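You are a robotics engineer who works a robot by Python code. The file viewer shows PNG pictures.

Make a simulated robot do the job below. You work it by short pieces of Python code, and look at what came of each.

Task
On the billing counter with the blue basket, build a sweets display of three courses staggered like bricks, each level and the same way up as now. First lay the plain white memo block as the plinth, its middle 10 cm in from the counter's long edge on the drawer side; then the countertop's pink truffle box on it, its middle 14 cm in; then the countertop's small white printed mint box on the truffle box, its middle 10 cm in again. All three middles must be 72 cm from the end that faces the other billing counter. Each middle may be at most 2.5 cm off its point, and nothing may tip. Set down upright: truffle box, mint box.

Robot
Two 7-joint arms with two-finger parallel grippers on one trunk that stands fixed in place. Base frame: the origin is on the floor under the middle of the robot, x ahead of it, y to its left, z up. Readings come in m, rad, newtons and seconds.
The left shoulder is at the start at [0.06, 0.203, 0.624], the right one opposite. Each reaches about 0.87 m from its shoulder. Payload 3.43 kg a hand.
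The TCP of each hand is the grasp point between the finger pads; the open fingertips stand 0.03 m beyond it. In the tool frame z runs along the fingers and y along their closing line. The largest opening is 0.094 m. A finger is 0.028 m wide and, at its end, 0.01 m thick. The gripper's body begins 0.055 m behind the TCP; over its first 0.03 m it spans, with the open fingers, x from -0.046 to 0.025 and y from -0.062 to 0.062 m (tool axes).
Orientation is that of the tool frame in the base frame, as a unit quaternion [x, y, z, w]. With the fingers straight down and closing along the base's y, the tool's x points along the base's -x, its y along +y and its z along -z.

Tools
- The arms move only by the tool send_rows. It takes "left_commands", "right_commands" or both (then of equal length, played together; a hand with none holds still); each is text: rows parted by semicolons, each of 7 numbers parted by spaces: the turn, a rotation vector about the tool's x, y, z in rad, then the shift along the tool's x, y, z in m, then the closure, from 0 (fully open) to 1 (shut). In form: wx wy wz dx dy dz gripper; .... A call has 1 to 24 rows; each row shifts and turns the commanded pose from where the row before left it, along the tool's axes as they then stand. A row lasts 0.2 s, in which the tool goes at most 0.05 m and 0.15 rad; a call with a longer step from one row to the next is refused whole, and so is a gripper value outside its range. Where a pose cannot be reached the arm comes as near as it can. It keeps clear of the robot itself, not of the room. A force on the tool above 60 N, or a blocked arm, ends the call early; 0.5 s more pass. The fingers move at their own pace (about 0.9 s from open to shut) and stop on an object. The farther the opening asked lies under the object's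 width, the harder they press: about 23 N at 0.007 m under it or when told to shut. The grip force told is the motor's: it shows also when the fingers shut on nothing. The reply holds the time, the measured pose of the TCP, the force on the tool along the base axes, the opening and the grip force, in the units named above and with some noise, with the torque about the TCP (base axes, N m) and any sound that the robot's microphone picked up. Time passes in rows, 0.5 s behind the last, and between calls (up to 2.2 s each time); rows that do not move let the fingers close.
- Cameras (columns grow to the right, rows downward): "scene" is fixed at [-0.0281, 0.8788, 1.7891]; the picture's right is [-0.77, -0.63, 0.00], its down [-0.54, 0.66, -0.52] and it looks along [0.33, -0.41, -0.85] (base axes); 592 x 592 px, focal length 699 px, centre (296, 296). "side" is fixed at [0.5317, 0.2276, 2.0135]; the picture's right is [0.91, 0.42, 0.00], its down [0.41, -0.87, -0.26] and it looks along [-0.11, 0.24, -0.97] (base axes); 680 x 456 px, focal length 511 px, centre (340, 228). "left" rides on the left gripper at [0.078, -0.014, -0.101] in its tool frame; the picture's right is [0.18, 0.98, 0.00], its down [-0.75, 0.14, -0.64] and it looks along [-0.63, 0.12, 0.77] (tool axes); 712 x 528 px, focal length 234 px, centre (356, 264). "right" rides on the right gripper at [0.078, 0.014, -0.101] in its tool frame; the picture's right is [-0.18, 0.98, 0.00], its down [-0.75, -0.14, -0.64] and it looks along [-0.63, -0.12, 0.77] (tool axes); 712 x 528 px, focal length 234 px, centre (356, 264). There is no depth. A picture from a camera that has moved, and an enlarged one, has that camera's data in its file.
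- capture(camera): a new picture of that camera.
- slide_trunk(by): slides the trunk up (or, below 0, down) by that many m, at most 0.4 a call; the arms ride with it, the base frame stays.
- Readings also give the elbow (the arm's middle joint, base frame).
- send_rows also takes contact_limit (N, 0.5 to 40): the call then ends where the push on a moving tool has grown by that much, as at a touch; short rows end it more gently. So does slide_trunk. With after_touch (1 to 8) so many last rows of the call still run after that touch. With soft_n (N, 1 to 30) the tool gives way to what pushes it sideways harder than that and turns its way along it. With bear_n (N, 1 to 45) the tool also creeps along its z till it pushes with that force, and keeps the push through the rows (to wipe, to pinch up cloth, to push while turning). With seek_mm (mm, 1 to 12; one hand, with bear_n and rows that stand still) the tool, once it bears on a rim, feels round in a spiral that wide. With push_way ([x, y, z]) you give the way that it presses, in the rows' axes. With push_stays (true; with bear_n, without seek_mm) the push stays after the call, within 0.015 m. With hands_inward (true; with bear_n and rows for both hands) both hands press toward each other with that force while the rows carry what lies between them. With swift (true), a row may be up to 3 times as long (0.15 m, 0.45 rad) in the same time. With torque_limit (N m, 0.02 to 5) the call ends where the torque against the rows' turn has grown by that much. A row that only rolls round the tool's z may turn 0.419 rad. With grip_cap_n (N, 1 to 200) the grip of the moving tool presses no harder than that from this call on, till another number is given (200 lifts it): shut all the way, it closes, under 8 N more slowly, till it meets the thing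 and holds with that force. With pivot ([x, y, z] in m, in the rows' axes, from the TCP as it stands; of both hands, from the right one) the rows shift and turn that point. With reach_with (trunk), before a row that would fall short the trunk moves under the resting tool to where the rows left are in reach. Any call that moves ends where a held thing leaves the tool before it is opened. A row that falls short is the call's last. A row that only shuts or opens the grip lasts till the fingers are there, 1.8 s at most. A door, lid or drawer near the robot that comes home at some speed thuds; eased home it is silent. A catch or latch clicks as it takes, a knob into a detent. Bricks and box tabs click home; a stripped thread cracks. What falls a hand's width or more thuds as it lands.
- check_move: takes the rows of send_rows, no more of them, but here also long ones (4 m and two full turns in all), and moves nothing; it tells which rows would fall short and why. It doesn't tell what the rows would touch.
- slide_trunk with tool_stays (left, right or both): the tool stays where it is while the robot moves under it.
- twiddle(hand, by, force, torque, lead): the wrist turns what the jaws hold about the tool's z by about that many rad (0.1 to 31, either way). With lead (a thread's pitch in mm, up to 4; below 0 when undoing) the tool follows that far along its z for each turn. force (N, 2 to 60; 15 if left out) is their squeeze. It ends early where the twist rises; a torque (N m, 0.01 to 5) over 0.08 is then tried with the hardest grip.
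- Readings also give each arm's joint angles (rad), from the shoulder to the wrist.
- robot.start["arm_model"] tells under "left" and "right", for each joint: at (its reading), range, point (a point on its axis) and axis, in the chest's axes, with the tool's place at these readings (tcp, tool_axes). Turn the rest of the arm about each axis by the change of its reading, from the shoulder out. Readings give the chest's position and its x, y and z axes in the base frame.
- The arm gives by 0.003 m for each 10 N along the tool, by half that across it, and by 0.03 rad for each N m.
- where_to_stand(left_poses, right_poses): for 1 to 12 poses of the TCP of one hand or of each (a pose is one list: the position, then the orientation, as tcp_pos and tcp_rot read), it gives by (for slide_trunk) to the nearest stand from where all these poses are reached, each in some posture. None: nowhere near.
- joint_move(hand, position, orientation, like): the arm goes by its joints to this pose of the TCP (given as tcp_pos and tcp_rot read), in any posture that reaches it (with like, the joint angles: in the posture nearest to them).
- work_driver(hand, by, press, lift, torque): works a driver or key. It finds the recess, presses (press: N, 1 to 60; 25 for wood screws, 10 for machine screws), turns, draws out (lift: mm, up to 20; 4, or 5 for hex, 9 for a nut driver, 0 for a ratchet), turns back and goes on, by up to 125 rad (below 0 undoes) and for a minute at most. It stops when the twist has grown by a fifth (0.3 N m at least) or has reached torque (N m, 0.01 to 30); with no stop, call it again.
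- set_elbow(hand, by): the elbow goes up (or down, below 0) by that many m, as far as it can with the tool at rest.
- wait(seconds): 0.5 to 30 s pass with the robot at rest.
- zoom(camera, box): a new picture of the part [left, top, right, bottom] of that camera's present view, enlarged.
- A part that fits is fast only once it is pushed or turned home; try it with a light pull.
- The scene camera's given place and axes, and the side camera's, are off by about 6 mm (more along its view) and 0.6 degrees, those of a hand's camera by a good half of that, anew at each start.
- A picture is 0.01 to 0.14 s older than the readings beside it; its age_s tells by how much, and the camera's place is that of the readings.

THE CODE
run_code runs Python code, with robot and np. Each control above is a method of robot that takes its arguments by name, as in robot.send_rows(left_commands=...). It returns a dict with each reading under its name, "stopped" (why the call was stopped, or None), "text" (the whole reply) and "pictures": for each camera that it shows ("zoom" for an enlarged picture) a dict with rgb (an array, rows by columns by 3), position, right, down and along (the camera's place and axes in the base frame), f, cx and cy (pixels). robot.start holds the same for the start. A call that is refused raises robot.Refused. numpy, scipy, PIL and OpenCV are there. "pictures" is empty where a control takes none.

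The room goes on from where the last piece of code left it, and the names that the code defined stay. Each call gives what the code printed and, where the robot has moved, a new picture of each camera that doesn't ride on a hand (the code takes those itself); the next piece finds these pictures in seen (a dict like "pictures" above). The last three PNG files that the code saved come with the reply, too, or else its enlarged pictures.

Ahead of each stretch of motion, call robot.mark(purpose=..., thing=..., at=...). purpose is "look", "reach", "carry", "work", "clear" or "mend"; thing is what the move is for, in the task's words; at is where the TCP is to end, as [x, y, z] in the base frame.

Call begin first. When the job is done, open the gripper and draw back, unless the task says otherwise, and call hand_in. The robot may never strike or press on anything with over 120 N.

Request:
begin()

```text
The code runs in /workdir/runs/start0.
t: 0.0
left_tcp_pos: [0.424, 0.2032, 0.8849]
left_tcp_rot: [0.001, 1.0, 0.001, -0.001]
left_contact_force: [-1.2, 0.7, -0.1]
left_ft_torque: [0.02, 0.0, -0.01]
left_opening: 0.0938
left_grasp_force: 0.1
left_joint angles: [-0.476, 0.178, -0.075, 1.161, -0.33, 1.925, 0.304]
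left_elbow: [0.1477, 0.2774, 0.9498]
right_tcp_pos: [0.424, -0.2028, 0.8569]
right_tcp_rot: [0.0, 1.0, 0.0, 0.0]
right_contact_force: [-0.2, 0.0, 0.2]
right_ft_torque: [-0.03, 0.02, 0.0]
right_opening: 0.094
right_grasp_force: 0.1
right_joint angles: [-0.372, 0.138, 0.026, 1.299, -0.337, 1.829, 0.332]
right_elbow: [0.1394, -0.2847, 0.951]
trunk travel left (down, up): [-0.179, 0.071]
chest position: [0.001, -0.0001, 0.6221]
chest axes: [[1.0, 0.0, -0.0019], [0.0, 1.0, 0.0], [0.0019, 0.0, 1.0]]
at 0 s; pictures: scene, side
```

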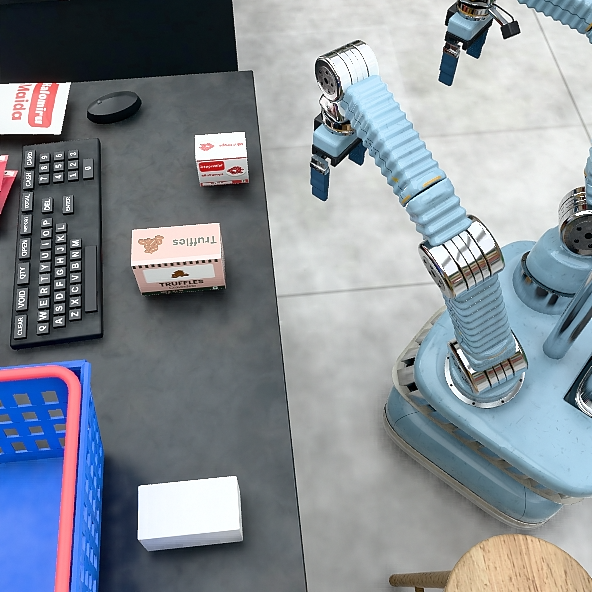

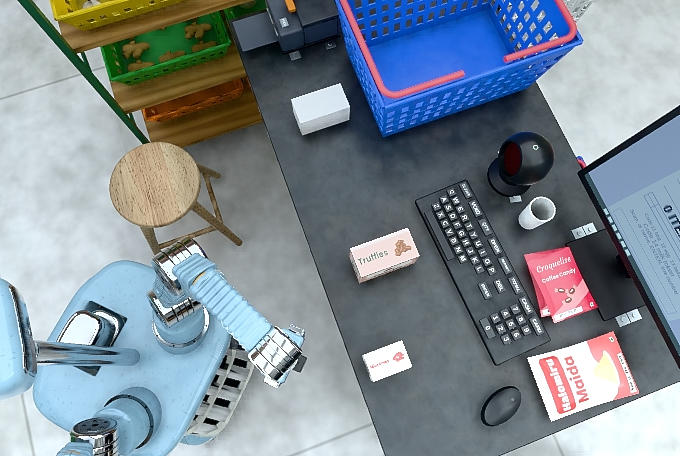

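```python
import json
s=robot.start
print(s.keys())
for k,v in s['pictures'].items():
    print(k,{a:(b if a!='rgb' else b.shape) for a,b in v.items()})
print(s['arm_model'])
from PIL import Image
for c in ['left','right']:
    r=robot.capture(camera=c)
    p=r['pictures'][c]
    print(c,{a:(b if a!='rgb' else b.shape) for a,b in p.items()})
    Image.fromarray(p['rgb']).save(c+'0.png')
    globals()[c+'0']=p
```

```text
dict_keys(['stopped', 'text', 't', 'left_tcp_pos', 'left_tcp_rot', 'left_contact_force', 'left_ft_torque', 'left_opening', 'left_grasp_force', 'left_joint angles', 'left_elbow', 'right_tcp_pos', 'right_tcp_rot', 'right_contact_force', 'right_ft_torque', 'right_opening', 'right_grasp_force', 'right_joint angles', 'right_elbow', 'trunk travel left (down, up)', 'chest position', 'chest axes', 'pictures', 'arm_model'])
scene {'position': array([-0.0281,  0.8788,  1.7891]), 'right': array([-0.7742, -0.633 ,  0.    ]), 'down': array([-0.5389,  0.6591, -0.5246]), 'along': array([ 0.3321, -0.4061, -0.8513]), 'f': 699.4, 'cx': 296.0, 'cy': 296.0, 'age_s': 0.128, 'rgb': (592, 592, 3)}
right {'position': array([ 0.3473, -0.189 ,  0.9582]), 'right': array([1.845e-01, 9.828e-01, 8.000e-04]), 'down': array([ 0.7542, -0.142 ,  0.6411]), 'along': array([ 0.6302, -0.1176, -0.7675]), 'f': 233.8, 'cx': 356.0, 'cy': 264.0, 'age_s': 0.039, 'rgb': (528, 712, 3)}
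left {'position': array([0.3468, 0.1886, 0.986 ]), 'right': array([-1.828e-01,  9.831e-01,  7.000e-04]), 'down': array([0.7548, 0.1399, 0.6409]), 'along': array([ 0.63  ,  0.1177, -0.7676]), 'f': 233.8, 'cx': 356.0, 'cy': 264.0, 'age_s': 0.046, 'rgb': (528, 712, 3)}
side {'position': array([0.5317, 0.2276, 2.0135]), 'right': array([0.9063, 0.4225, 0.    ]), 'down': array([ 0.4078, -0.8747, -0.2619]), 'along': array([-0.1107,  0.2374, -0.9651]), 'f': 511.0, 'cx': 340.0, 'cy': 228.0, 'age_s': 0.116, 'rgb': (456, 680, 3)}
{'left': {'at': [-0.47613, 0.17837, -0.07557, 1.16099, -0.32934, 1.92457, 0.30456], 'range': [[-2.25147, 2.25147], [-1.46608, 2.05949], [-2.56563, 2.56563], [0.03491, 2.56563], [-2.86234, 2.86234], [-2.00713, 2.00713], [-3.00197, 3.00197]], 'point': [[0.0591, 0.1473, -0.1509], [0.0588, 0.2028, 0.0012], [0.0748, 0.2297, 0.0993], [0.1454, 0.2771, 0.3269], [0.2281, 0.2634, 0.3947], [0.4206, 0.2028, 0.4699], [0.4208, 0.2028, 0.3999]], 'axis': [[-0.0018, 0.3429, 0.9394], [0.4589, 0.8349, -0.3039], [-0.1559, -0.2611, -0.9527], [0.3915, 0.8691, -0.3022], [-0.8939, 0.2813, -0.3491], [0.2998, 0.954, 0.0008], [-0.0029, 0.0, 1.0]], 'slides': [False, False, False, False, False, False, False], 'tcp': [0.4212, 0.2028, 0.2649], 'tool_axes': [[-1.0, 0.0, -0.0029], [0.0, 1.0, 0.0], [0.0029, 0.0, -1.0]]}, 'right': {'at': [-0.37228, 0.13858, 0.02583, 1.29852, -0.33702, 1.82963, 0.33161], 'range': [[-2.25147, 2.25147], [-1.46608, 2.05949], [-2.56563, 2.56563], [0.03491, 2.56563], [-2.86234, 2.86234], [-2.00713, 2.00713], [-3.00197, 3.00197]], 'point': [[0.0591, -0.1473, -0.1509], [0.0588, -0.2028, 0.0012], [0.0719, -0.2329, 0.0988], [0.1357, -0.2883, 0.3266], [0.2238, -0.2706, 0.3861], [0.4205, -0.2029, 0.4418], [0.4207, -0.2029, 0.3718]], 'axis': [[0.0018, 0.3429, -0.9394],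 [-0.3644, 0.875, 0.3187], [0.1269, -0.2924, 0.9479], [-0.3881, 0.8648, 0.3187], [0.9134, 0.3146, 0.2585], [-0.3255, 0.9455, -0.0007], [0.0028, 0.0002, -1.0]], 'slides': [False, False, False, False, False, False, False], 'tcp': [0.4211, -0.2028, 0.2368], 'tool_axes': [[-1.0, 0.0, -0.0028], [0.0, 1.0, 0.0002], [0.0028, 0.0002, -1.0]]}}
left {'position': array([0.3468, 0.1886, 0.986 ]), 'right': array([-1.828e-01,  9.831e-01,  7.000e-04]), 'down': array([0.7548, 0.1399, 0.6409]), 'along': array([ 0.63  ,  0.1177, -0.7676]), 'f': 233.8, 'cx': 356.0, 'cy': 264.0, 'age_s': 0.046, 'rgb': (528, 712, 3)}
right {'position': array([ 0.3473, -0.189 ,  0.9582]), 'right': array([1.845e-01, 9.828e-01, 8.000e-04]), 'down': array([ 0.7542, -0.142 ,  0.6411]), 'along': array([ 0.6302, -0.1176, -0.7675]), 'f': 233.8, 'cx': 356.0, 'cy': 264.0, 'age_s': 0.039, 'rgb': (528, 712, 3)}
at 0 s; pictures: left0.png, right0.png
```

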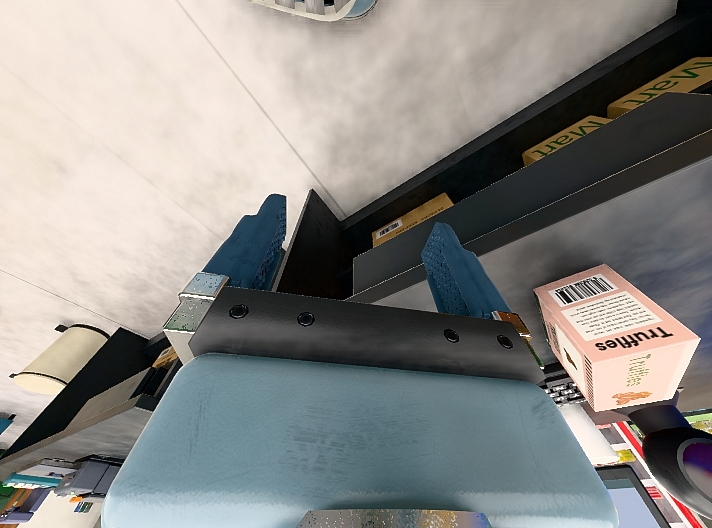

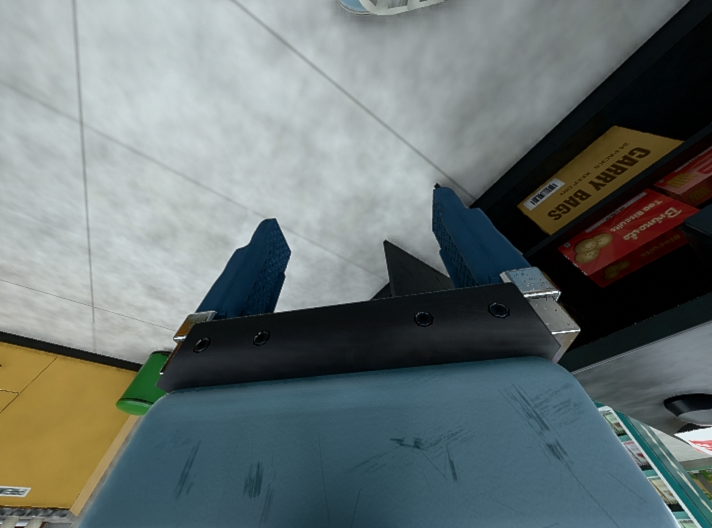

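```python
Z={}
def zoom(cam,box,name):
    r=robot.zoom(camera=cam,box=box)
    p=r['pictures']['zoom']
    Z[name]=p
    print(name,{a:(b if a!='rgb' else b.shape) for a,b in p.items()})
    Image.fromarray(p['rgb']).save(name+'.png')
    return p
zoom('scene',[110,200,250,320],'sc_tr')
zoom('scene',[175,110,275,210],'sc_mi')
zoom('scene',[120,450,260,580],'sc_me')
```

```text
sc_tr {'position': array([-0.0281,  0.8788,  1.7891]), 'right': array([-0.7742, -0.633 ,  0.    ]), 'down': array([-0.5389,  0.6591, -0.5246]), 'along': array([ 0.3321, -0.4061, -0.8513]), 'f': 2957.4, 'cx': 786.5, 'cy': 448.2, 'age_s': 0.128, 'rgb': (592, 592, 3)}
sc_mi {'position': array([-0.0281,  0.8788,  1.7891]), 'right': array([-0.7742, -0.633 ,  0.    ]), 'down': array([-0.5389,  0.6591, -0.5246]), 'along': array([ 0.3321, -0.4061, -0.8513]), 'f': 4140.3, 'cx': 716.3, 'cy': 1101.1, 'age_s': 0.128, 'rgb': (592, 592, 3)}
sc_me {'position': array([-0.0281,  0.8788,  1.7891]), 'right': array([-0.7742, -0.633 ,  0.    ]), 'down': array([-0.5389,  0.6591, -0.5246]), 'along': array([ 0.3321, -0.4061, -0.8513]), 'f': 2957.4, 'cx': 744.2, 'cy': -630.1, 'age_s': 0.128, 'rgb': (592, 592, 3)}
at 0 s; pictures: sc_tr.png, sc_mi.png, sc_me.png
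```

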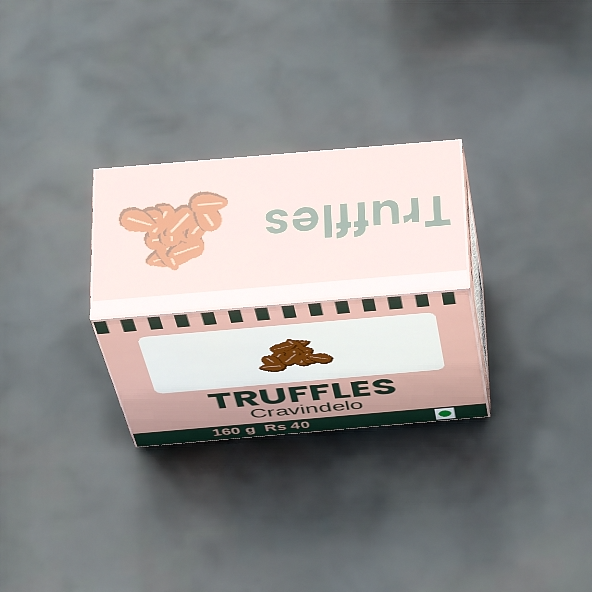

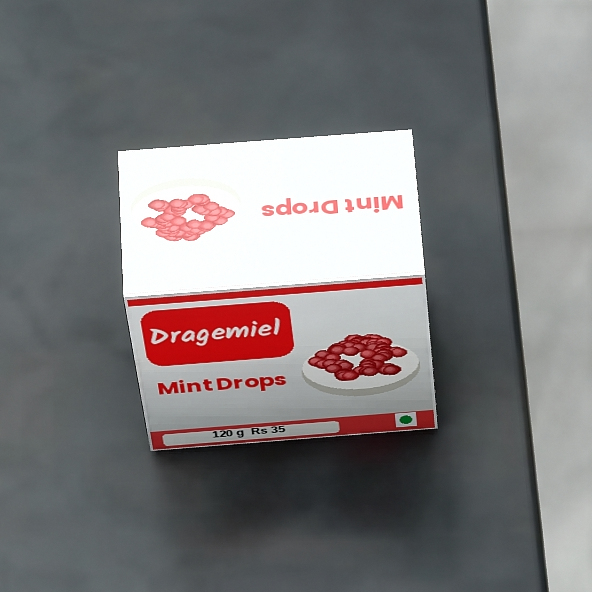

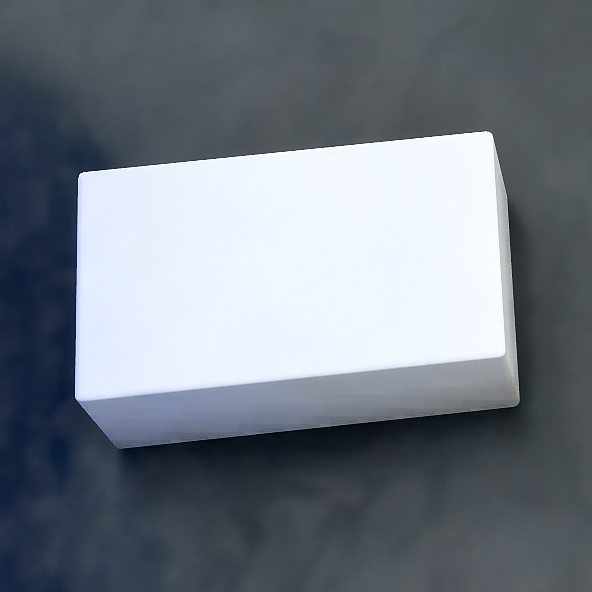

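```python
zoom('side',[335,210,435,300],'si_tr')
zoom('side',[350,325,425,395],'si_mi')
zoom('side',[275,65,365,150],'si_me')
```

```text
si_tr {'position': array([0.5317, 0.2276, 2.0135]), 'right': array([0.9063, 0.4225, 0.    ]), 'down': array([ 0.4078, -0.8747, -0.2619]), 'along': array([-0.1107,  0.2374, -0.9651]), 'f': 2589.2, 'cx': 112.0, 'cy': 91.2, 'age_s': 0.116, 'rgb': (456, 680, 3)}
si_mi {'position': array([0.5317, 0.2276, 2.0135]), 'right': array([0.9063, 0.4225, 0.    ]), 'down': array([ 0.4078, -0.8747, -0.2619]), 'along': array([-0.1107,  0.2374, -0.9651]), 'f': 3329.0, 'cx': 30.6, 'cy': -631.9, 'age_s': 0.116, 'rgb': (456, 680, 3)}
si_me {'position': array([0.5317, 0.2276, 2.0135]), 'right': array([0.9063, 0.4225, 0.    ]), 'down': array([ 0.4078, -0.8747, -0.2619]), 'along': array([-0.1107,  0.2374, -0.9651]), 'f': 2741.5, 'cx': 447.3, 'cy': 874.4, 'age_s': 0.116, 'rgb': (456, 680, 3)}
at 0 s; pictures: si_tr.png, si_mi.png, si_me.png
```

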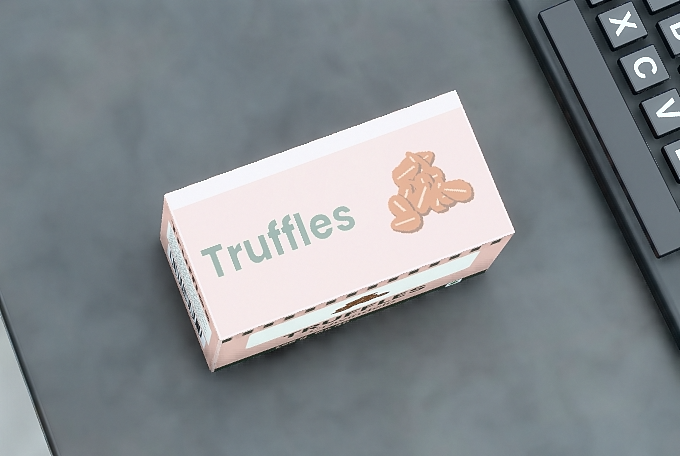

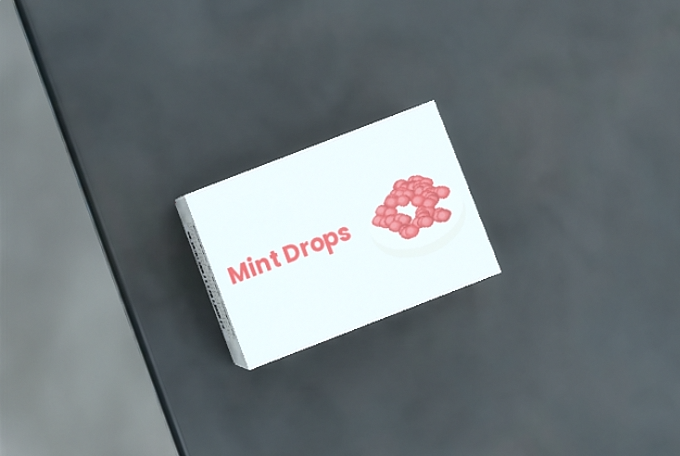

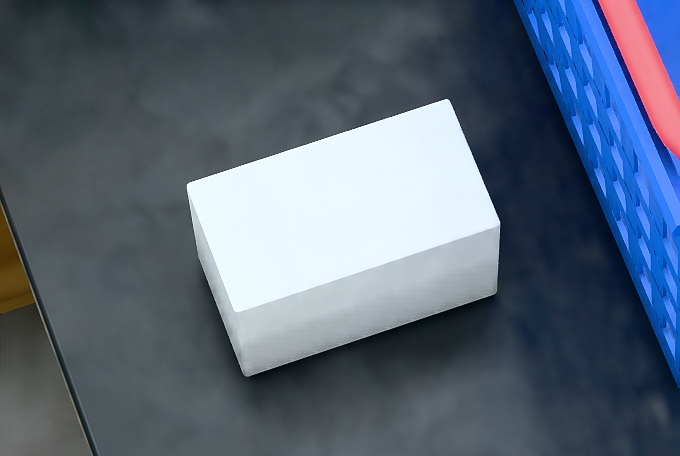

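```python
def ray(p,uv):
    d=p['along']+p['right']*(uv[0]-p['cx'])/p['f']+p['down']*(uv[1]-p['cy'])/p['f']
    return np.array(p['position']),d/np.linalg.norm(d)
def tri(*obs):
    A=np.zeros((3,3));b=np.zeros(3);R=[]
    for p,uv in obs:
        o,d=ray(p,uv);M=np.eye(3)-np.outer(d,d);A+=M;b+=M@o;R.append((o,M))
    x=np.linalg.solve(A,b)
    return x,[np.linalg.norm(M@(x-o)) for o,M in R]
def onz(p,uv,z):
    o,d=ray(p,uv);return o+d*(z-o[2])/d[2]
def proj(p,x):
    d=np.array(x)-p['position'];return np.array([p['cx']+p['f']*(d@p['right'])/(d@p['along']),p['cy']+p['f']*(d@p['down'])/(d@p['along'])])
np.set_printoptions(precision=4,suppress=True,linewidth=150)
obs={'tr':([(461,139),(94,169),(90,320),(471,287)],[(220,338),(515,232),(456,90),(165,194)]),
'mi':([(411,129),(118,151),(124,297),(425,274)],[(250,369),(501,271),(434,100),(186,195)]),
'me':([(491,130),(78,172),(75,401),(506,356)],[(236,312),(501,222),(449,98),(186,184)])}
for k,(a,b) in obs.items():
    P=[]
    for u,v in zip(a,b):
        x,e=tri((Z['sc_'+k],u),(Z['si_'+k],v));P.append(x);print(k,x,np.array(e))
    P=np.array(P);print(' mid',P.mean(0),[round(np.linalg.norm(P[i]-P[(i+1)%4]),4) for i in range(4)])
zoom('scene',[180,20,300,140],'sc_co')
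zoom('side',[340,336,520,456],'si_co')
zoom('side',[500,336,680,456],'si_co2')
```

```text
tr [0.4968 0.4237 0.9005] [0.0046 0.0046]
tr [0.5943 0.5213 0.8998] [0.0041 0.0041]
tr [0.5455 0.5698 0.9   ] [0.0041 0.0041]
tr [0.4481 0.4716 0.9006] [0.0043 0.0043]
 mid [0.5212 0.4966 0.9002] [np.float64(0.138), np.float64(0.0688), np.float64(0.1383), np.float64(0.0683)]
mi [0.613  0.2331 0.8789] [0.0046 0.0046]
mi [0.675  0.2961 0.8791] [0.0044 0.0044]
mi [0.6334 0.3374 0.8788] [0.0043 0.0043]
mi [0.5712 0.2745 0.8787] [0.0044 0.0044]
 mid [0.6232 0.2853 0.8789] [np.float64(0.0884), np.float64(0.0586), np.float64(0.0885), np.float64(0.0588)]
me [0.2072 0.7079 0.8824] [0.0048 0.0048]
me [0.2968 0.7987 0.884 ] [0.0043 0.0043]
me [0.2483 0.8469 0.8832] [0.0044 0.0044]
me [0.158  0.756  0.8824] [0.0048 0.0048]
 mid [0.2276 0.7774 0.883 ] [np.float64(0.1276), np.float64(0.0683), np.float64(0.1281), np.float64(0.0689)]
sc_co {'position': array([-0.0281,  0.8788,  1.7891]), 'right': array([-0.7742, -0.633 ,  0.    ]), 'down': array([-0.5389,  0.6591, -0.5246]), 'along': array([ 0.3321, -0.4061, -0.8513]), 'f': 3450.3, 'cx': 572.3, 'cy': 1361.6, 'age_s': 0.128, 'rgb': (592, 592, 3)}
si_co {'position': array([0.5317, 0.2276, 2.0135]), 'right': array([0.9063, 0.4225, 0.    ]), 'down': array([ 0.4078, -0.8747, -0.2619]), 'along': array([-0.1107,  0.2374, -0.9651]), 'f': 1930.6, 'cx': 0.0, 'cy': -405.3, 'age_s': 0.116, 'rgb': (456, 680, 3)}
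si_co2 {'position': array([0.5317, 0.2276, 2.0135]), 'right': array([0.9063, 0.4225, 0.    ]), 'down': array([ 0.4078, -0.8747, -0.2619]), 'along': array([-0.1107,  0.2374, -0.9651]), 'f': 1930.6, 'cx': -604.4, 'cy': -405.3, 'age_s': 0.116, 'rgb': (456, 680, 3)}
at 0 s; pictures: sc_co.png, si_co.png, si_co2.png
```

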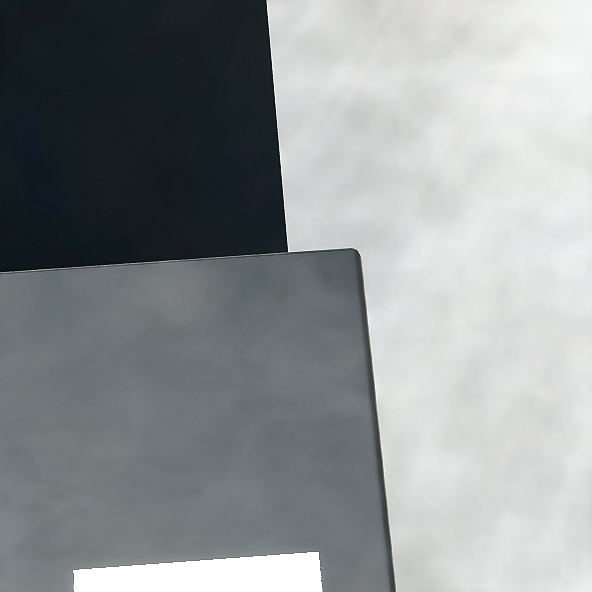

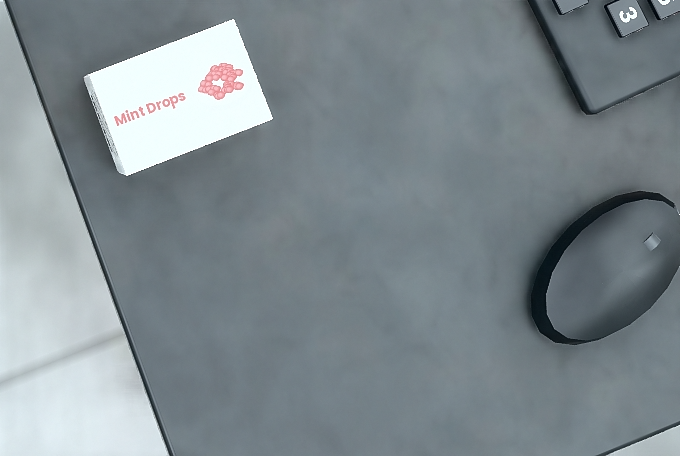

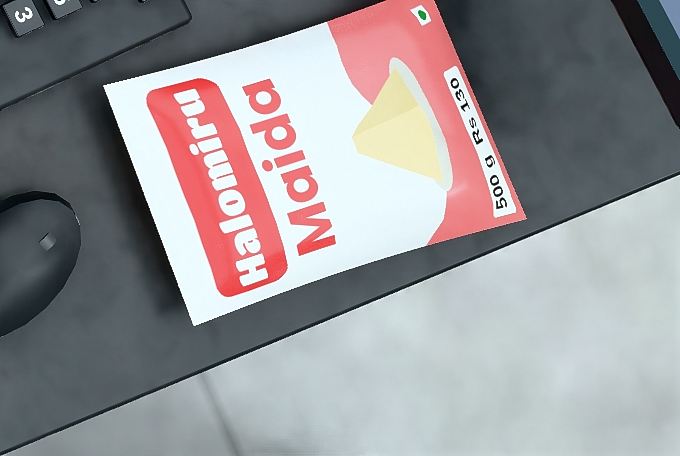

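```python
tops={}
for k,(a,b) in obs.items():
    tops[k]=np.array([tri((Z['sc_'+k],u),(Z['si_'+k],v))[0] for u,v in zip(a,b)])
def drop(p,uvt,uvb,zt):
    t=onz(p,uvt,zt);o,d=ray(p,uvb)
    s=((t-o)[:2]@d[:2])/(d[:2]@d[:2]);x=o+s*d
    return x[2],np.linalg.norm((x-t)[:2])
bot={'tr':({2:(136,447),3:(490,416)},{0:(212,372),1:(486,272)}),'mi':({2:(151,450),3:(437,428)},{0:(236,364),3:(175,201)}),'me':({2:(119,448),3:(520,405)},{0:(246,377),1:(497,293)})}
for k in bot:
    for j,c in enumerate(['sc_','si_']):
        for i,uv in bot[k][j].items():
            print(k,c,i,drop(Z[c+k],obs[k][j][i],uv,tops[k][:,2].mean()))
zoom('scene',[290,120,390,220],'sc_lf')
zoom('scene',[420,0,520,100],'sc_rf')
zoom('left',[520,250,712,430],'l_tr')
```

```text
tr sc_ 2 (np.float64(0.8123199865455161), np.float64(0.00022945546747537302))
tr sc_ 3 (np.float64(0.8121198014611573), np.float64(0.0005867633173952968))
tr si_ 0 (np.float64(0.8063712112902441), np.float64(2.2780947472061744e-05))
tr si_ 1 (np.float64(0.8095898430222321), np.float64(0.00012052327167451635))
mi sc_ 2 (np.float64(0.8107114026750692), np.float64(5.2319057052227465e-06))
mi sc_ 3 (np.float64(0.8105130507488739), np.float64(0.0003953261454376071))
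mi si_ 0 (np.float64(0.8044933055921799), np.float64(0.00037484460594294186))
mi si_ 3 (np.float64(0.790034911645626), np.float64(0.00017792209899649366))
me sc_ 2 (np.float64(0.8147973704987324), np.float64(0.0009503942928207458))
me sc_ 3 (np.float64(0.8184685189443056), np.float64(1.0224540307079841e-05))
me si_ 0 (np.float64(0.8158243548499153), np.float64(0.0002418183857227737))
me si_ 1 (np.float64(0.813484856218454), np.float64(0.0006117868882409116))
sc_lf {'position': array([-0.0281,  0.8788,  1.7891]), 'right': array([-0.7742, -0.633 ,  0.    ]), 'down': array([-0.5389,  0.6591, -0.5246]), 'along': array([ 0.3321, -0.4061, -0.8513]), 'f': 4140.3, 'cx': 35.5, 'cy': 1041.9, 'age_s': 0.128, 'rgb': (592, 592, 3)}
sc_rf {'position': array([-0.0281,  0.8788,  1.7891]), 'right': array([-0.7742, -0.633 ,  0.    ]), 'down': array([-0.5389,  0.6591, -0.5246]), 'along': array([ 0.3321, -0.4061, -0.8513]), 'f': 4140.3, 'cx': -734.1, 'cy': 1752.3, 'age_s': 0.128, 'rgb': (592, 592, 3)}
l_tr {'position': array([0.3468, 0.1886, 0.986 ]), 'right': array([-0.1828,  0.9831,  0.0007]), 'down': array([0.7548, 0.1399, 0.6409]), 'along': array([ 0.63  ,  0.1177, -0.7676]), 'f': 685.7, 'cx': -332.3, 'cy': 41.1, 'age_s': 0.046, 'rgb': (528, 712, 3)}
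at 0 s; pictures: sc_lf.png, sc_rf.png, l_tr.png
```

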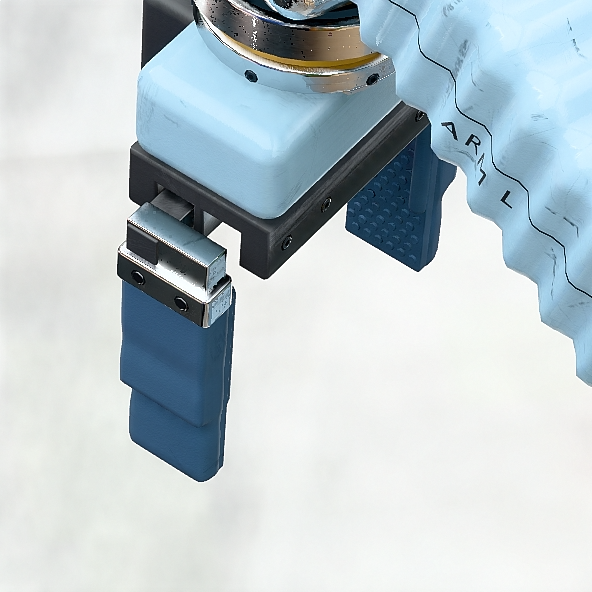

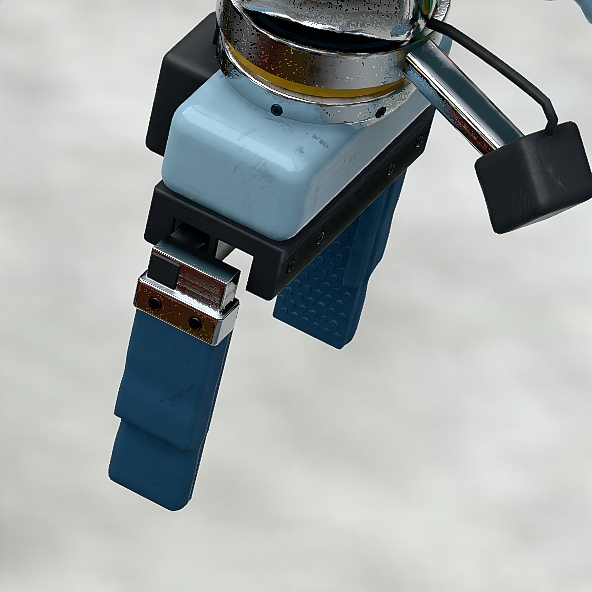

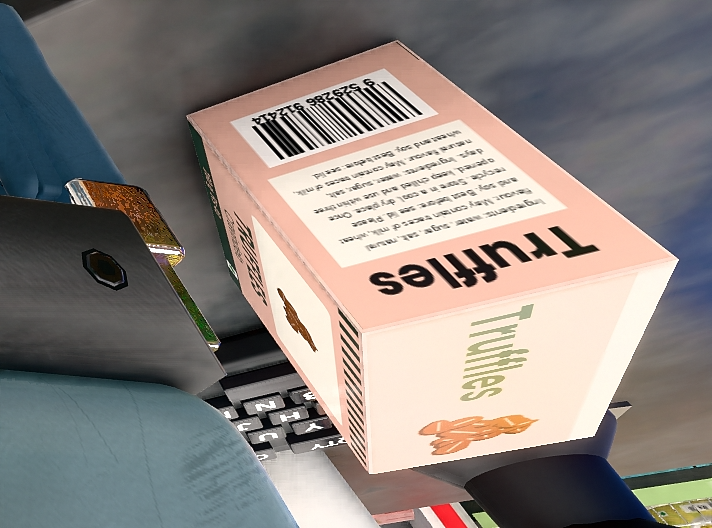

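```python
from scipy.spatial.transform import Rotation as Rot, Slerp
from scipy.optimize import least_squares
import cv2
print(proj(Z['sc_lf'],[0.424,0.2032-0.047,0.8549]),proj(Z['sc_lf'],[0.424,0.2032+0.057,0.8549]))
print(proj(Z['sc_rf'],[0.424,-0.2028-0.047,0.8269]),proj(Z['sc_rf'],[0.424,-0.2028+0.057,0.8269]))
for i in range(4): print(proj(Z['l_tr'],tops['tr'][i]))
sc=s['pictures']['scene'];si=s['pictures']['side']
def q(cam,box,name):
    r=robot.zoom(camera=cam,box=box);Z[name]=r['pictures']['zoom'];return Z[name]
q('scene',[250,492,350,592],'sc_e2')
q('side',[200,0,350,100],'si_e2')
for n,rows in [('sc_co',[280,580]),('sc_mi',[10,580]),('sc_e2',[20,580]),('si_co',[10,450]),('si_me',[350,450])]:
    g=Z[n]['rgb'].astype(float).mean(2)
    for r_ in rows:
        row=g[r_-1:r_+2].mean(0)
        lo,hi={'sc_co':(340,420),'sc_mi':(460,580),'sc_e2':(200,400),'si_co':(0,200),'si_me':(20,130)}[n]
        d=np.diff(row[lo:hi]);i=lo+(np.argmax(d) if n.startswith('sc') else np.argmin(d))
        print(n,r_,i,row[max(0,i-12):i+13].astype(int))
for n in ['sc_e2','si_e2']: Image.fromarray(Z[n]['rgb']).save(n+'.png')
zoom('left',[0,290,240,528],'l_oth')
```

```text
[394.3956 273.8417] [179.288 483.9  ]
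[322.7006 352.2922] [158.1715 514.4705]
[411.3916 374.4759]
[407.0862 508.4811]
[650.6444 471.7044]
[761.9935 299.6702]
sc_co 280 363 [ 92  92  91  92  90  87  75  68  63  62  57  70 138 221 209 207 208 208 209 211 211 211 211 211 211]
sc_co 580 394 [118 118 117 116 114 114 101  82  72  67  65  58 102 220 207 203 203 202 201 200 200 200 199 200 199]
sc_mi 10 487 [ 82  82  77  77  71  62  51  46  44  42  37  61 112 195 183 179 177 178 176 174 173 172 173 172 172]
sc_mi 580 547 [ 79  77  74  70  64  57  48  42  39  33  33  54  94 217 192 191 191 191 191 191 191 191 191 192 191]
sc_e2 20 281 [136 133 119 108  94  69  59  54  54  49  47  61 103 176 201 191 192 192 192 191 191 191 192 192 192]
sc_e2 580 340 [126 117 108  97  84  73  67  64  60  52  53  72 110 182 182 179 179 179 179 180 180 180 178 180 180]
si_co 10 7 [183 181 181 179 182 185 172 130  57  35  51  66  97 103  98 104 104 105 107 108]
si_co 450 167 [226 226 226 226 225 225 224 224 224 225 227 192 138  46  51  57  94 146 122 110 122 121 121 121 121]
si_me 350 54 [ 68  69  70  70  71  71  72  72  72  70  73 113 104  38  26  35  40  56  86 104  91  87  89  88  87]
si_me 450 90 [ 94  92  91  91  91  92  92  91  88  91  94  94 108  51  24  31  34  47  78 102  95  82  86  85  85]
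l_oth {'position': array([0.3468, 0.1886, 0.986 ]), 'right': array([-0.1828,  0.9831,  0.0007]), 'down': array([0.7548, 0.1399, 0.6409]), 'along': array([ 0.63  ,  0.1177, -0.7676]), 'f': 518.6, 'cx': 789.8, 'cy': -57.7, 'age_s': 0.046, 'rgb': (528, 712, 3)}
at 0 s; pictures: sc_e2.png, si_e2.png, l_oth.png
```

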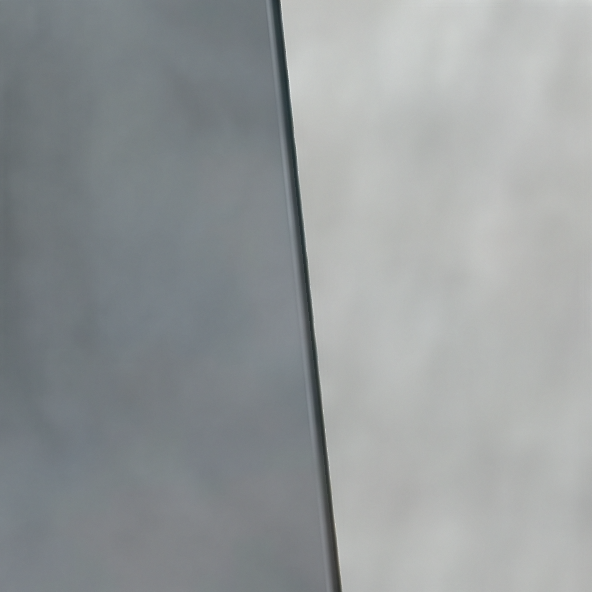

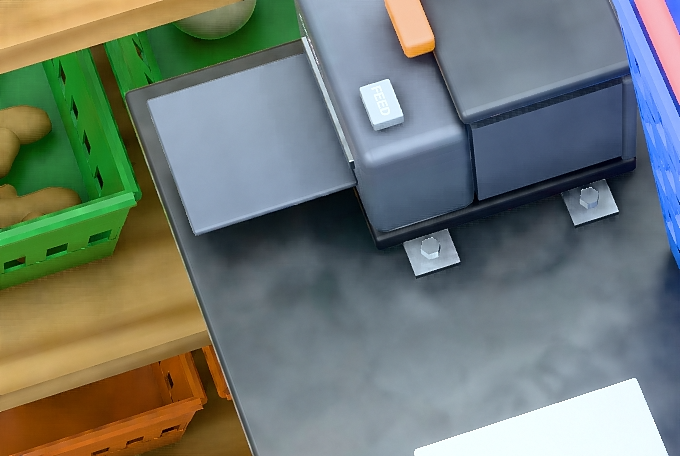

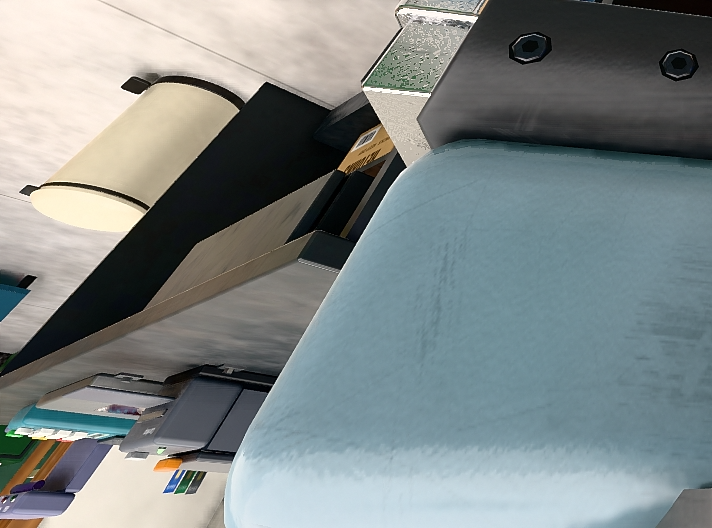

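```python
zoom('left',[220,170,340,260],'l_f1')
zoom('left',[390,200,510,290],'l_f2')
zoom('left',[330,60,712,340],'l_ed')
T=np.array(s['left_tcp_pos'])
for n,sy in [('l_f1',-1),('l_f2',1)]:
    for dx in(-.014,.014):
        for dy in (.047,.057):
            print(n,dx,dy,proj(Z[n],T+[dx,sy*dy,-.03]))
```

```text
l_f1 {'position': array([0.3468, 0.1886, 0.986 ]), 'right': array([-0.1828,  0.9831,  0.0007]), 'down': array([0.7548, 0.1399, 0.6409]), 'along': array([ 0.63  ,  0.1177, -0.7676]), 'f': 1371.5, 'cx': 801.9, 'cy': 551.5, 'age_s': 0.046, 'rgb': (528, 712, 3)}
l_f2 {'position': array([0.3468, 0.1886, 0.986 ]), 'right': array([-0.1828,  0.9831,  0.0007]), 'down': array([0.7548, 0.1399, 0.6409]), 'along': array([ 0.63  ,  0.1177, -0.7676]), 'f': 1371.5, 'cx': -195.5, 'cy': 375.5, 'age_s': 0.046, 'rgb': (528, 712, 3)}
l_ed {'position': array([0.3468, 0.1886, 0.986 ]), 'right': array([-0.1828,  0.9831,  0.0007]), 'down': array([0.7548, 0.1399, 0.6409]), 'along': array([ 0.63  ,  0.1177, -0.7676]), 'f': 435.7, 'cx': 48.5, 'cy': 383.3, 'age_s': 0.046, 'rgb': (528, 712, 3)}
l_f1 -0.014 0.047 [365.2884 141.446 ]
l_f1 -0.014 0.057 [261.9566 123.7182]
l_f1 0.014 0.047 [369.7087 376.2164]
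l_f1 0.014 0.057 [278.3168 362.3362]
l_f2 -0.014 0.047 [258.7076 118.2761]
l_f2 -0.014 0.057 [345.6836 133.1978]
l_f2 0.014 0.047 [167.7906 321.0312]
l_f2 0.014 0.057 [246.1953 332.939 ]
at 0 s; pictures: l_f1.png, l_f2.png, l_ed.png
```

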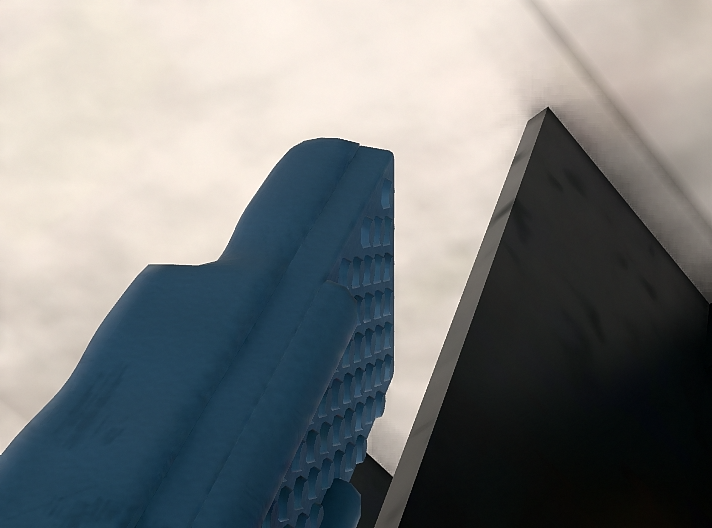

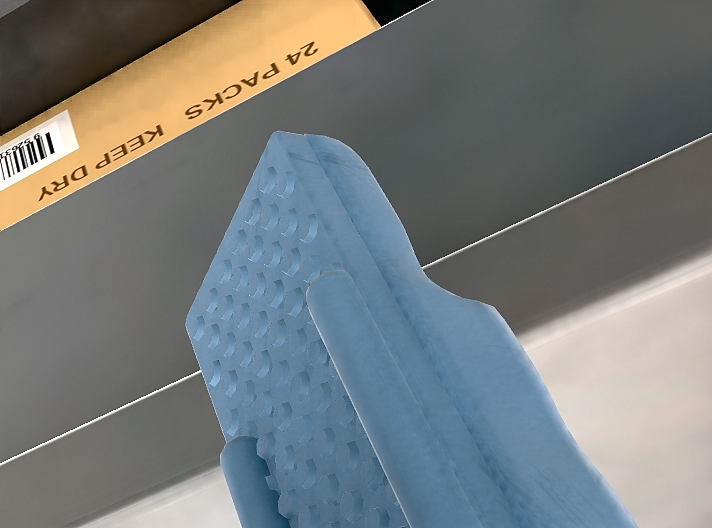

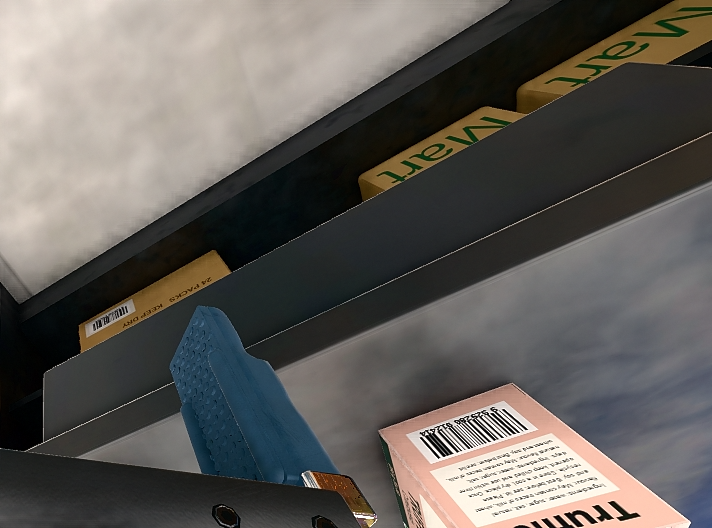

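```python
def camof(n): return 'scene' if n.startswith('sc') else 'side' if n.startswith('si') else 'left'
def corr(p,c):
    Rm=np.array([p['right'],p['down'],p['along']]).T
    R2=Rm@Rot.from_rotvec(c[3:6]).as_matrix()
    o=dict(p);o['position']=p['position']+Rm@c[:3];o['right'],o['down'],o['along']=R2.T;return o
def corners(b,z0):
    cx,cy,yaw,L,W,H=b
    u=np.array([np.cos(yaw),np.sin(yaw),0]);v=np.array([-u[1],u[0],0]);c=np.array([cx,cy,z0])
    base=np.array([c+a*L/2*u+b_*W/2*v for a,b_ in[(-1,-1),(1,-1),(1,1),(-1,1)]])
    return np.vstack([base+[0,0,H],base])
BO=[]
for k in obs:
    for j,c in enumerate(['sc_','si_']):
        for i,uv in enumerate(obs[k][j]): BO.append((c+k,k,i,uv,1.5 if k!='me' else 2.5))
        for i,uv in bot[k][j].items(): BO.append((c+k,k,i+4,uv,2 if k!='me' else 3))
for i,uv in {0:(362,331),1:(369,474),2:(595,436),3:(679,259),4:(187,115),7:(398,40)}.items(): BO.append(('l_tr','tr',i,uv,2))
KP=[('sc_lf',[0.424,0.2032-0.047,0.8549],(383,251),4),('sc_lf',[0.424,0.2032+0.057,0.8549],(167,461),5),
('sc_rf',[0.424,-0.2028-0.047,0.8269],(308,332.5),4),('sc_rf',[0.424,-0.2028+0.057,0.8269],(142,495),5),
('l_f1',T+[-.014,-.047,-.03],(394,149),5),('l_f1',T+[.014,-.047,-.03],(394,380),6),('l_f2',T+[-.014,.047,-.03],(276,127),5),('l_f2',T+[.014,.047,-.03],(184,325),6)]
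# edge obs: (pic, uv, axis 0 = long edge (u=0), 1 = end (v=0))
ED=[('sc_co',(363,280),0),('sc_co',(394,580),0),('sc_mi',(487,10),0),('sc_mi',(547,580),0),('sc_e2',(281,20),0),('sc_e2',(340,580),0),
('si_co',(8,10),0),('si_co',(168,450),0),('si_me',(55,350),0),('si_me',(91,450),0),
('sc_co',(10,271),1),('sc_co',(340,249),1),('si_co2',(10,451),1),('si_co2',(670,178),1),('l_ed',(700,187),0),('l_ed',(290,363),0),('l_ed',(100,447),0)]
def unpack(x):
    return {'scene':x[0:6],'side':x[6:12],'left':x[12:18]},x[18],x[19:22],{'tr':x[22:28],'mi':x[28:34],'me':x[34:40]}
def res(x):
    C,zt,cn,B=unpack(x);r=[]
    for c in ['scene','side']: r+=list(C[c]/np.array([.005,.005,.009,.007,.007,.007]))
    r+=list(C['left']/np.array([.003,.003,.004,.005,.005,.005]))
    P={n:corr(Z[n],C[camof(n)]) for n in set([o[0] for o in BO+KP+ED])}
    for n,k,i,uv,sg in BO: r+=list((proj(P[n],corners(B[k],zt)[i])-uv)/sg)
    for n,X,uv,sg in KP: r+=list((proj(P[n],X)-uv)/sg)
    u=np.array([np.cos(cn[2]),np.sin(cn[2])]);v=np.array([-u[1],u[0]])
    for n,uv,a in ED:
        r.append(((onz(P[n],uv,zt-.001)[:2]-cn[:2])@(u,v)[a])/.0015)
    return np.array(r)
x0=np.r_[np.zeros(18),.81,.7,.12,.785,.521,.497,.785,.138,.068,.088,.623,.285,.785,.088,.058,.068,.228,.777,.785,.128,.068,.068]
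sol=least_squares(res,x0);C,zt,cn,B=unpack(sol.x)
sd=np.sqrt(np.diag(np.linalg.inv(sol.jac.T@sol.jac)))
print(C,zt,cn,B,sep='\n');print(sd);print(2*sol.cost,len(sol.fun));print(sol.fun.round(1))
```

```text
{'scene': array([-0.0007,  0.005 , -0.0034, -0.0018,  0.0029,  0.0018]), 'side': array([0.0013, 0.0035, 0.0055, 0.0014, 0.0057, 0.0025]), 'left': array([-0.0026, -0.0006, -0.0017, -0.0014,  0.0017, -0.0033])}
0.7975287824745372
[0.7685 0.0391 0.786 ]
{'tr': array([0.5255, 0.4979, 0.7841, 0.1396, 0.0691, 0.0892]), 'mi': array([0.627 , 0.2847, 0.7873, 0.0893, 0.0592, 0.0693]), 'me': array([0.23  , 0.7832, 0.7876, 0.1297, 0.0696, 0.0687])}
[0.003  0.0026 0.005  0.0022 0.0024 0.0022 0.0034 0.0032 0.0045 0.0027 0.0029 0.0023 0.0006 0.0006 0.0009 0.0029 0.0032 0.0026 0.0013 0.0023 0.0014
 0.0024 0.0012 0.0015 0.0032 0.0007 0.0004 0.0006 0.0015 0.001  0.0038 0.0005 0.0004 0.0007 0.0016 0.0025 0.0044 0.0008 0.0007 0.0016]
14.108756582003984 135
[-0.1  1.  -0.4 -0.3  0.4  0.3  0.3  0.7  0.6  0.2  0.8  0.4 -0.9 -0.2 -0.4 -0.3  0.3 -0.7  0.5  0.5  0.1  0.1  0.2 -0.4 -0.7  0.6 -0.3 -0.3  0.1
  0.1  0.1  0.8  0.  -0.1  0.   0.1 -0.1  0.2 -0.2 -0.2 -0.  -0.3  0.1  0.2  0.1  0.3  0.  -0.2 -0.4 -0.4 -0.1  0.   0.2 -0.3 -0.   0.2  0.2  0.2
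 -0.1 -0.1 -0.5  0.1  0.2 -0.1  0.3 -0.6  0.2  0.   0.3  0.3  0.4 -0.1 -0.2 -0.6 -0.7  0.4 -0.1  0.1 -0.2 -0.1  0.1  0.5 -0.1 -0.3  0.1 -0.3 -0.1
  0.2  0.3 -0.  -0.3  0.9  0.5 -0.  -0.  -0.1 -0.  -0.  -0.2 -0.2  0.1 -0.4 -0.2  0.1  0.3 -0.1 -0.1 -0.1  0.4 -0.2  0.1 -0.1  0.2 -0.  -0.1 -0.1
 -0.2  0.1  0.1  0.2  0.1  0.   0.1  0.1 -0.3 -0.1 -0.2 -0.3 -0.1  0.3 -0.1 -0.1  0.7 -0.4  0.1]
at 0 s; pictures: none, as the robot has not moved
```

```python
U=np.array([np.cos(cn[2]),np.sin(cn[2]),0]);V=np.array([-U[1],U[0],0]);O=np.array([cn[0],cn[1],0]);Zv=np.array([0,0,1.])
def W(u,v,z): return O+u*U+v*V+z*Zv
def uvz(x): d=np.array(x)-O;return np.array([d@U,d@V,d[2]])
for k in B: print(k,uvz([*B[k][:2],zt+B[k][5]]))
scC=corr(sc,C['scene']);siC=corr(si,C['side'])
x,e=tri((scC,(90,361)),(siC,(381,108)));print('basket rim corner',uvz(x),e)
print('basket base',uvz(onz(siC,(383,137),zt)))
print('kbd',uvz(onz(siC,(415,201),zt+.02)))
print('start',uvz(T))
def ori(th,yaw=None):
    yaw=cn[2] if yaw is None else yaw
    u=np.array([np.cos(yaw),np.sin(yaw),0]);v=np.array([-u[1],u[0],0]);th=np.radians(th)
    z=u*np.sin(th)-Zv*np.cos(th);return Rot.from_matrix(np.array([np.cross(v,z),v,z]).T)
for th in [0,15,20,25,30,35,40,45]:
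    qq=list(ori(th).as_quat())
    ps=[W(.145,.907,.845),W(.12,.907,.92),W(.1,.72,.845),W(.1526,.496,.865),W(.14,.72,.97),W(.0736,.274,.845),W(.0736,.274,.95),W(.1,.72,1.03),W(.06,.72,1.075)]
    r=robot.where_to_stand(left_poses=[[float(a) for a in list(p)+qq] for p in ps]);print(th,r['text'])
```

```text
tr [0.1529 0.4962 0.8867]
mi [0.0737 0.2738 0.8668]
me [0.1459 0.9069 0.8662]
basket rim corner [0.2382 0.7651 1.0288] [np.float64(0.0015973154818677946), np.float64(0.0015973154818678791)]
basket base [0.2748 0.7963 0.7975]
kbd [0.2806 0.602  0.8175]
start [-0.1274  0.3598  0.8849]
0 by: None
15 by: None
20 by: None
25 by: None
30 by: None
35 by: None
40 by: None
45 by: None
at 0 s; pictures: scene, side
```

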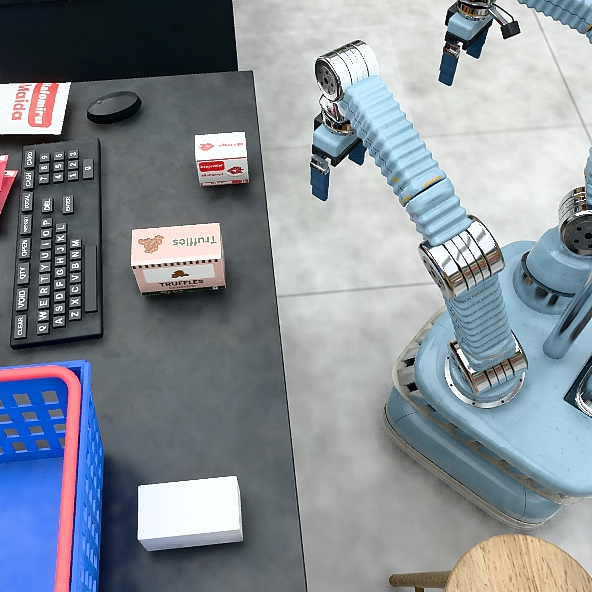

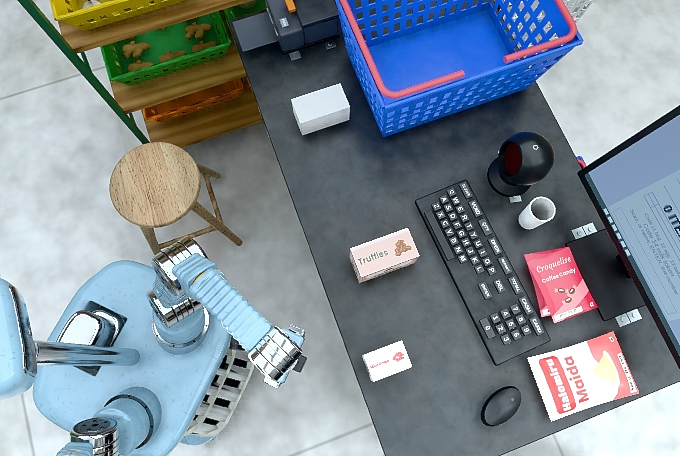

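```python
names=['me','me_up','me_pl','tr','tr_pl','mi','mi_up','mi_pl','mi_cl']
for th in [20,30,40,50,60,70]:
    qq=list(ori(th).as_quat())
    print(th,[(n,robot.where_to_stand(left_poses=[[float(a) for a in list(p)+qq]])['text']) for n,p in zip(names,ps)])
AM=s['arm_model']['left']
pt=np.array(AM['point']);print(np.linalg.norm(pt[3]-pt[1]),np.linalg.norm(pt[5]-pt[3]))
```

```text
20 [('me', 'by: None'), ('me_up', 'by: None'), ('me_pl', 'by: 0.0'), ('tr', 'by: None'), ('tr_pl', 'by: None'), ('mi', 'by: None'), ('mi_up', 'by: None'), ('mi_pl', 'by: None'), ('mi_cl', 'by: None')]
30 [('me', 'by: None'), ('me_up', 'by: None'), ('me_pl', 'by: 0.0'), ('tr', 'by: 0.0'), ('tr_pl', 'by: None'), ('mi', 'by: None'), ('mi_up', 'by: None'), ('mi_pl', 'by: None'), ('mi_cl', 'by: None')]
40 [('me', 'by: 0.0'), ('me_up', 'by: None'), ('me_pl', 'by: 0.0'), ('tr', 'by: 0.0'), ('tr_pl', 'by: None'), ('mi', 'by: 0.0'), ('mi_up', 'by: None'), ('mi_pl', 'by: None'), ('mi_cl', 'by: None')]
50 [('me', 'by: 0.0'), ('me_up', 'by: 0.0'), ('me_pl', 'by: 0.0'), ('tr', 'by: 0.0'), ('tr_pl', 'by: 0.0'), ('mi', 'by: 0.0'), ('mi_up', 'by: None'), ('mi_pl', 'by: None'), ('mi_cl', 'by: None')]
60 [('me', 'by: 0.0'), ('me_up', 'by: 0.0'), ('me_pl', 'by: 0.0'), ('tr', 'by: 0.0'), ('tr_pl', 'by: 0.0'), ('mi', 'by: 0.0'), ('mi_up', 'by: 0.0'), ('mi_pl', 'by: 0.0'), ('mi_cl', 'by: 0.0')]
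70 [('me', 'by: 0.0'), ('me_up', 'by: 0.0'), ('me_pl', 'by: 0.0'), ('tr', 'by: 0.0'), ('tr_pl', 'by: 0.0'), ('mi', 'by: 0.0'), ('mi_up', 'by: 0.0'), ('mi_pl', 'by: 0.0'), ('mi_cl', 'by: 0.0')]
0.3451094608961047 0.3189114767455069
at 0 s; pictures: scene, side
```

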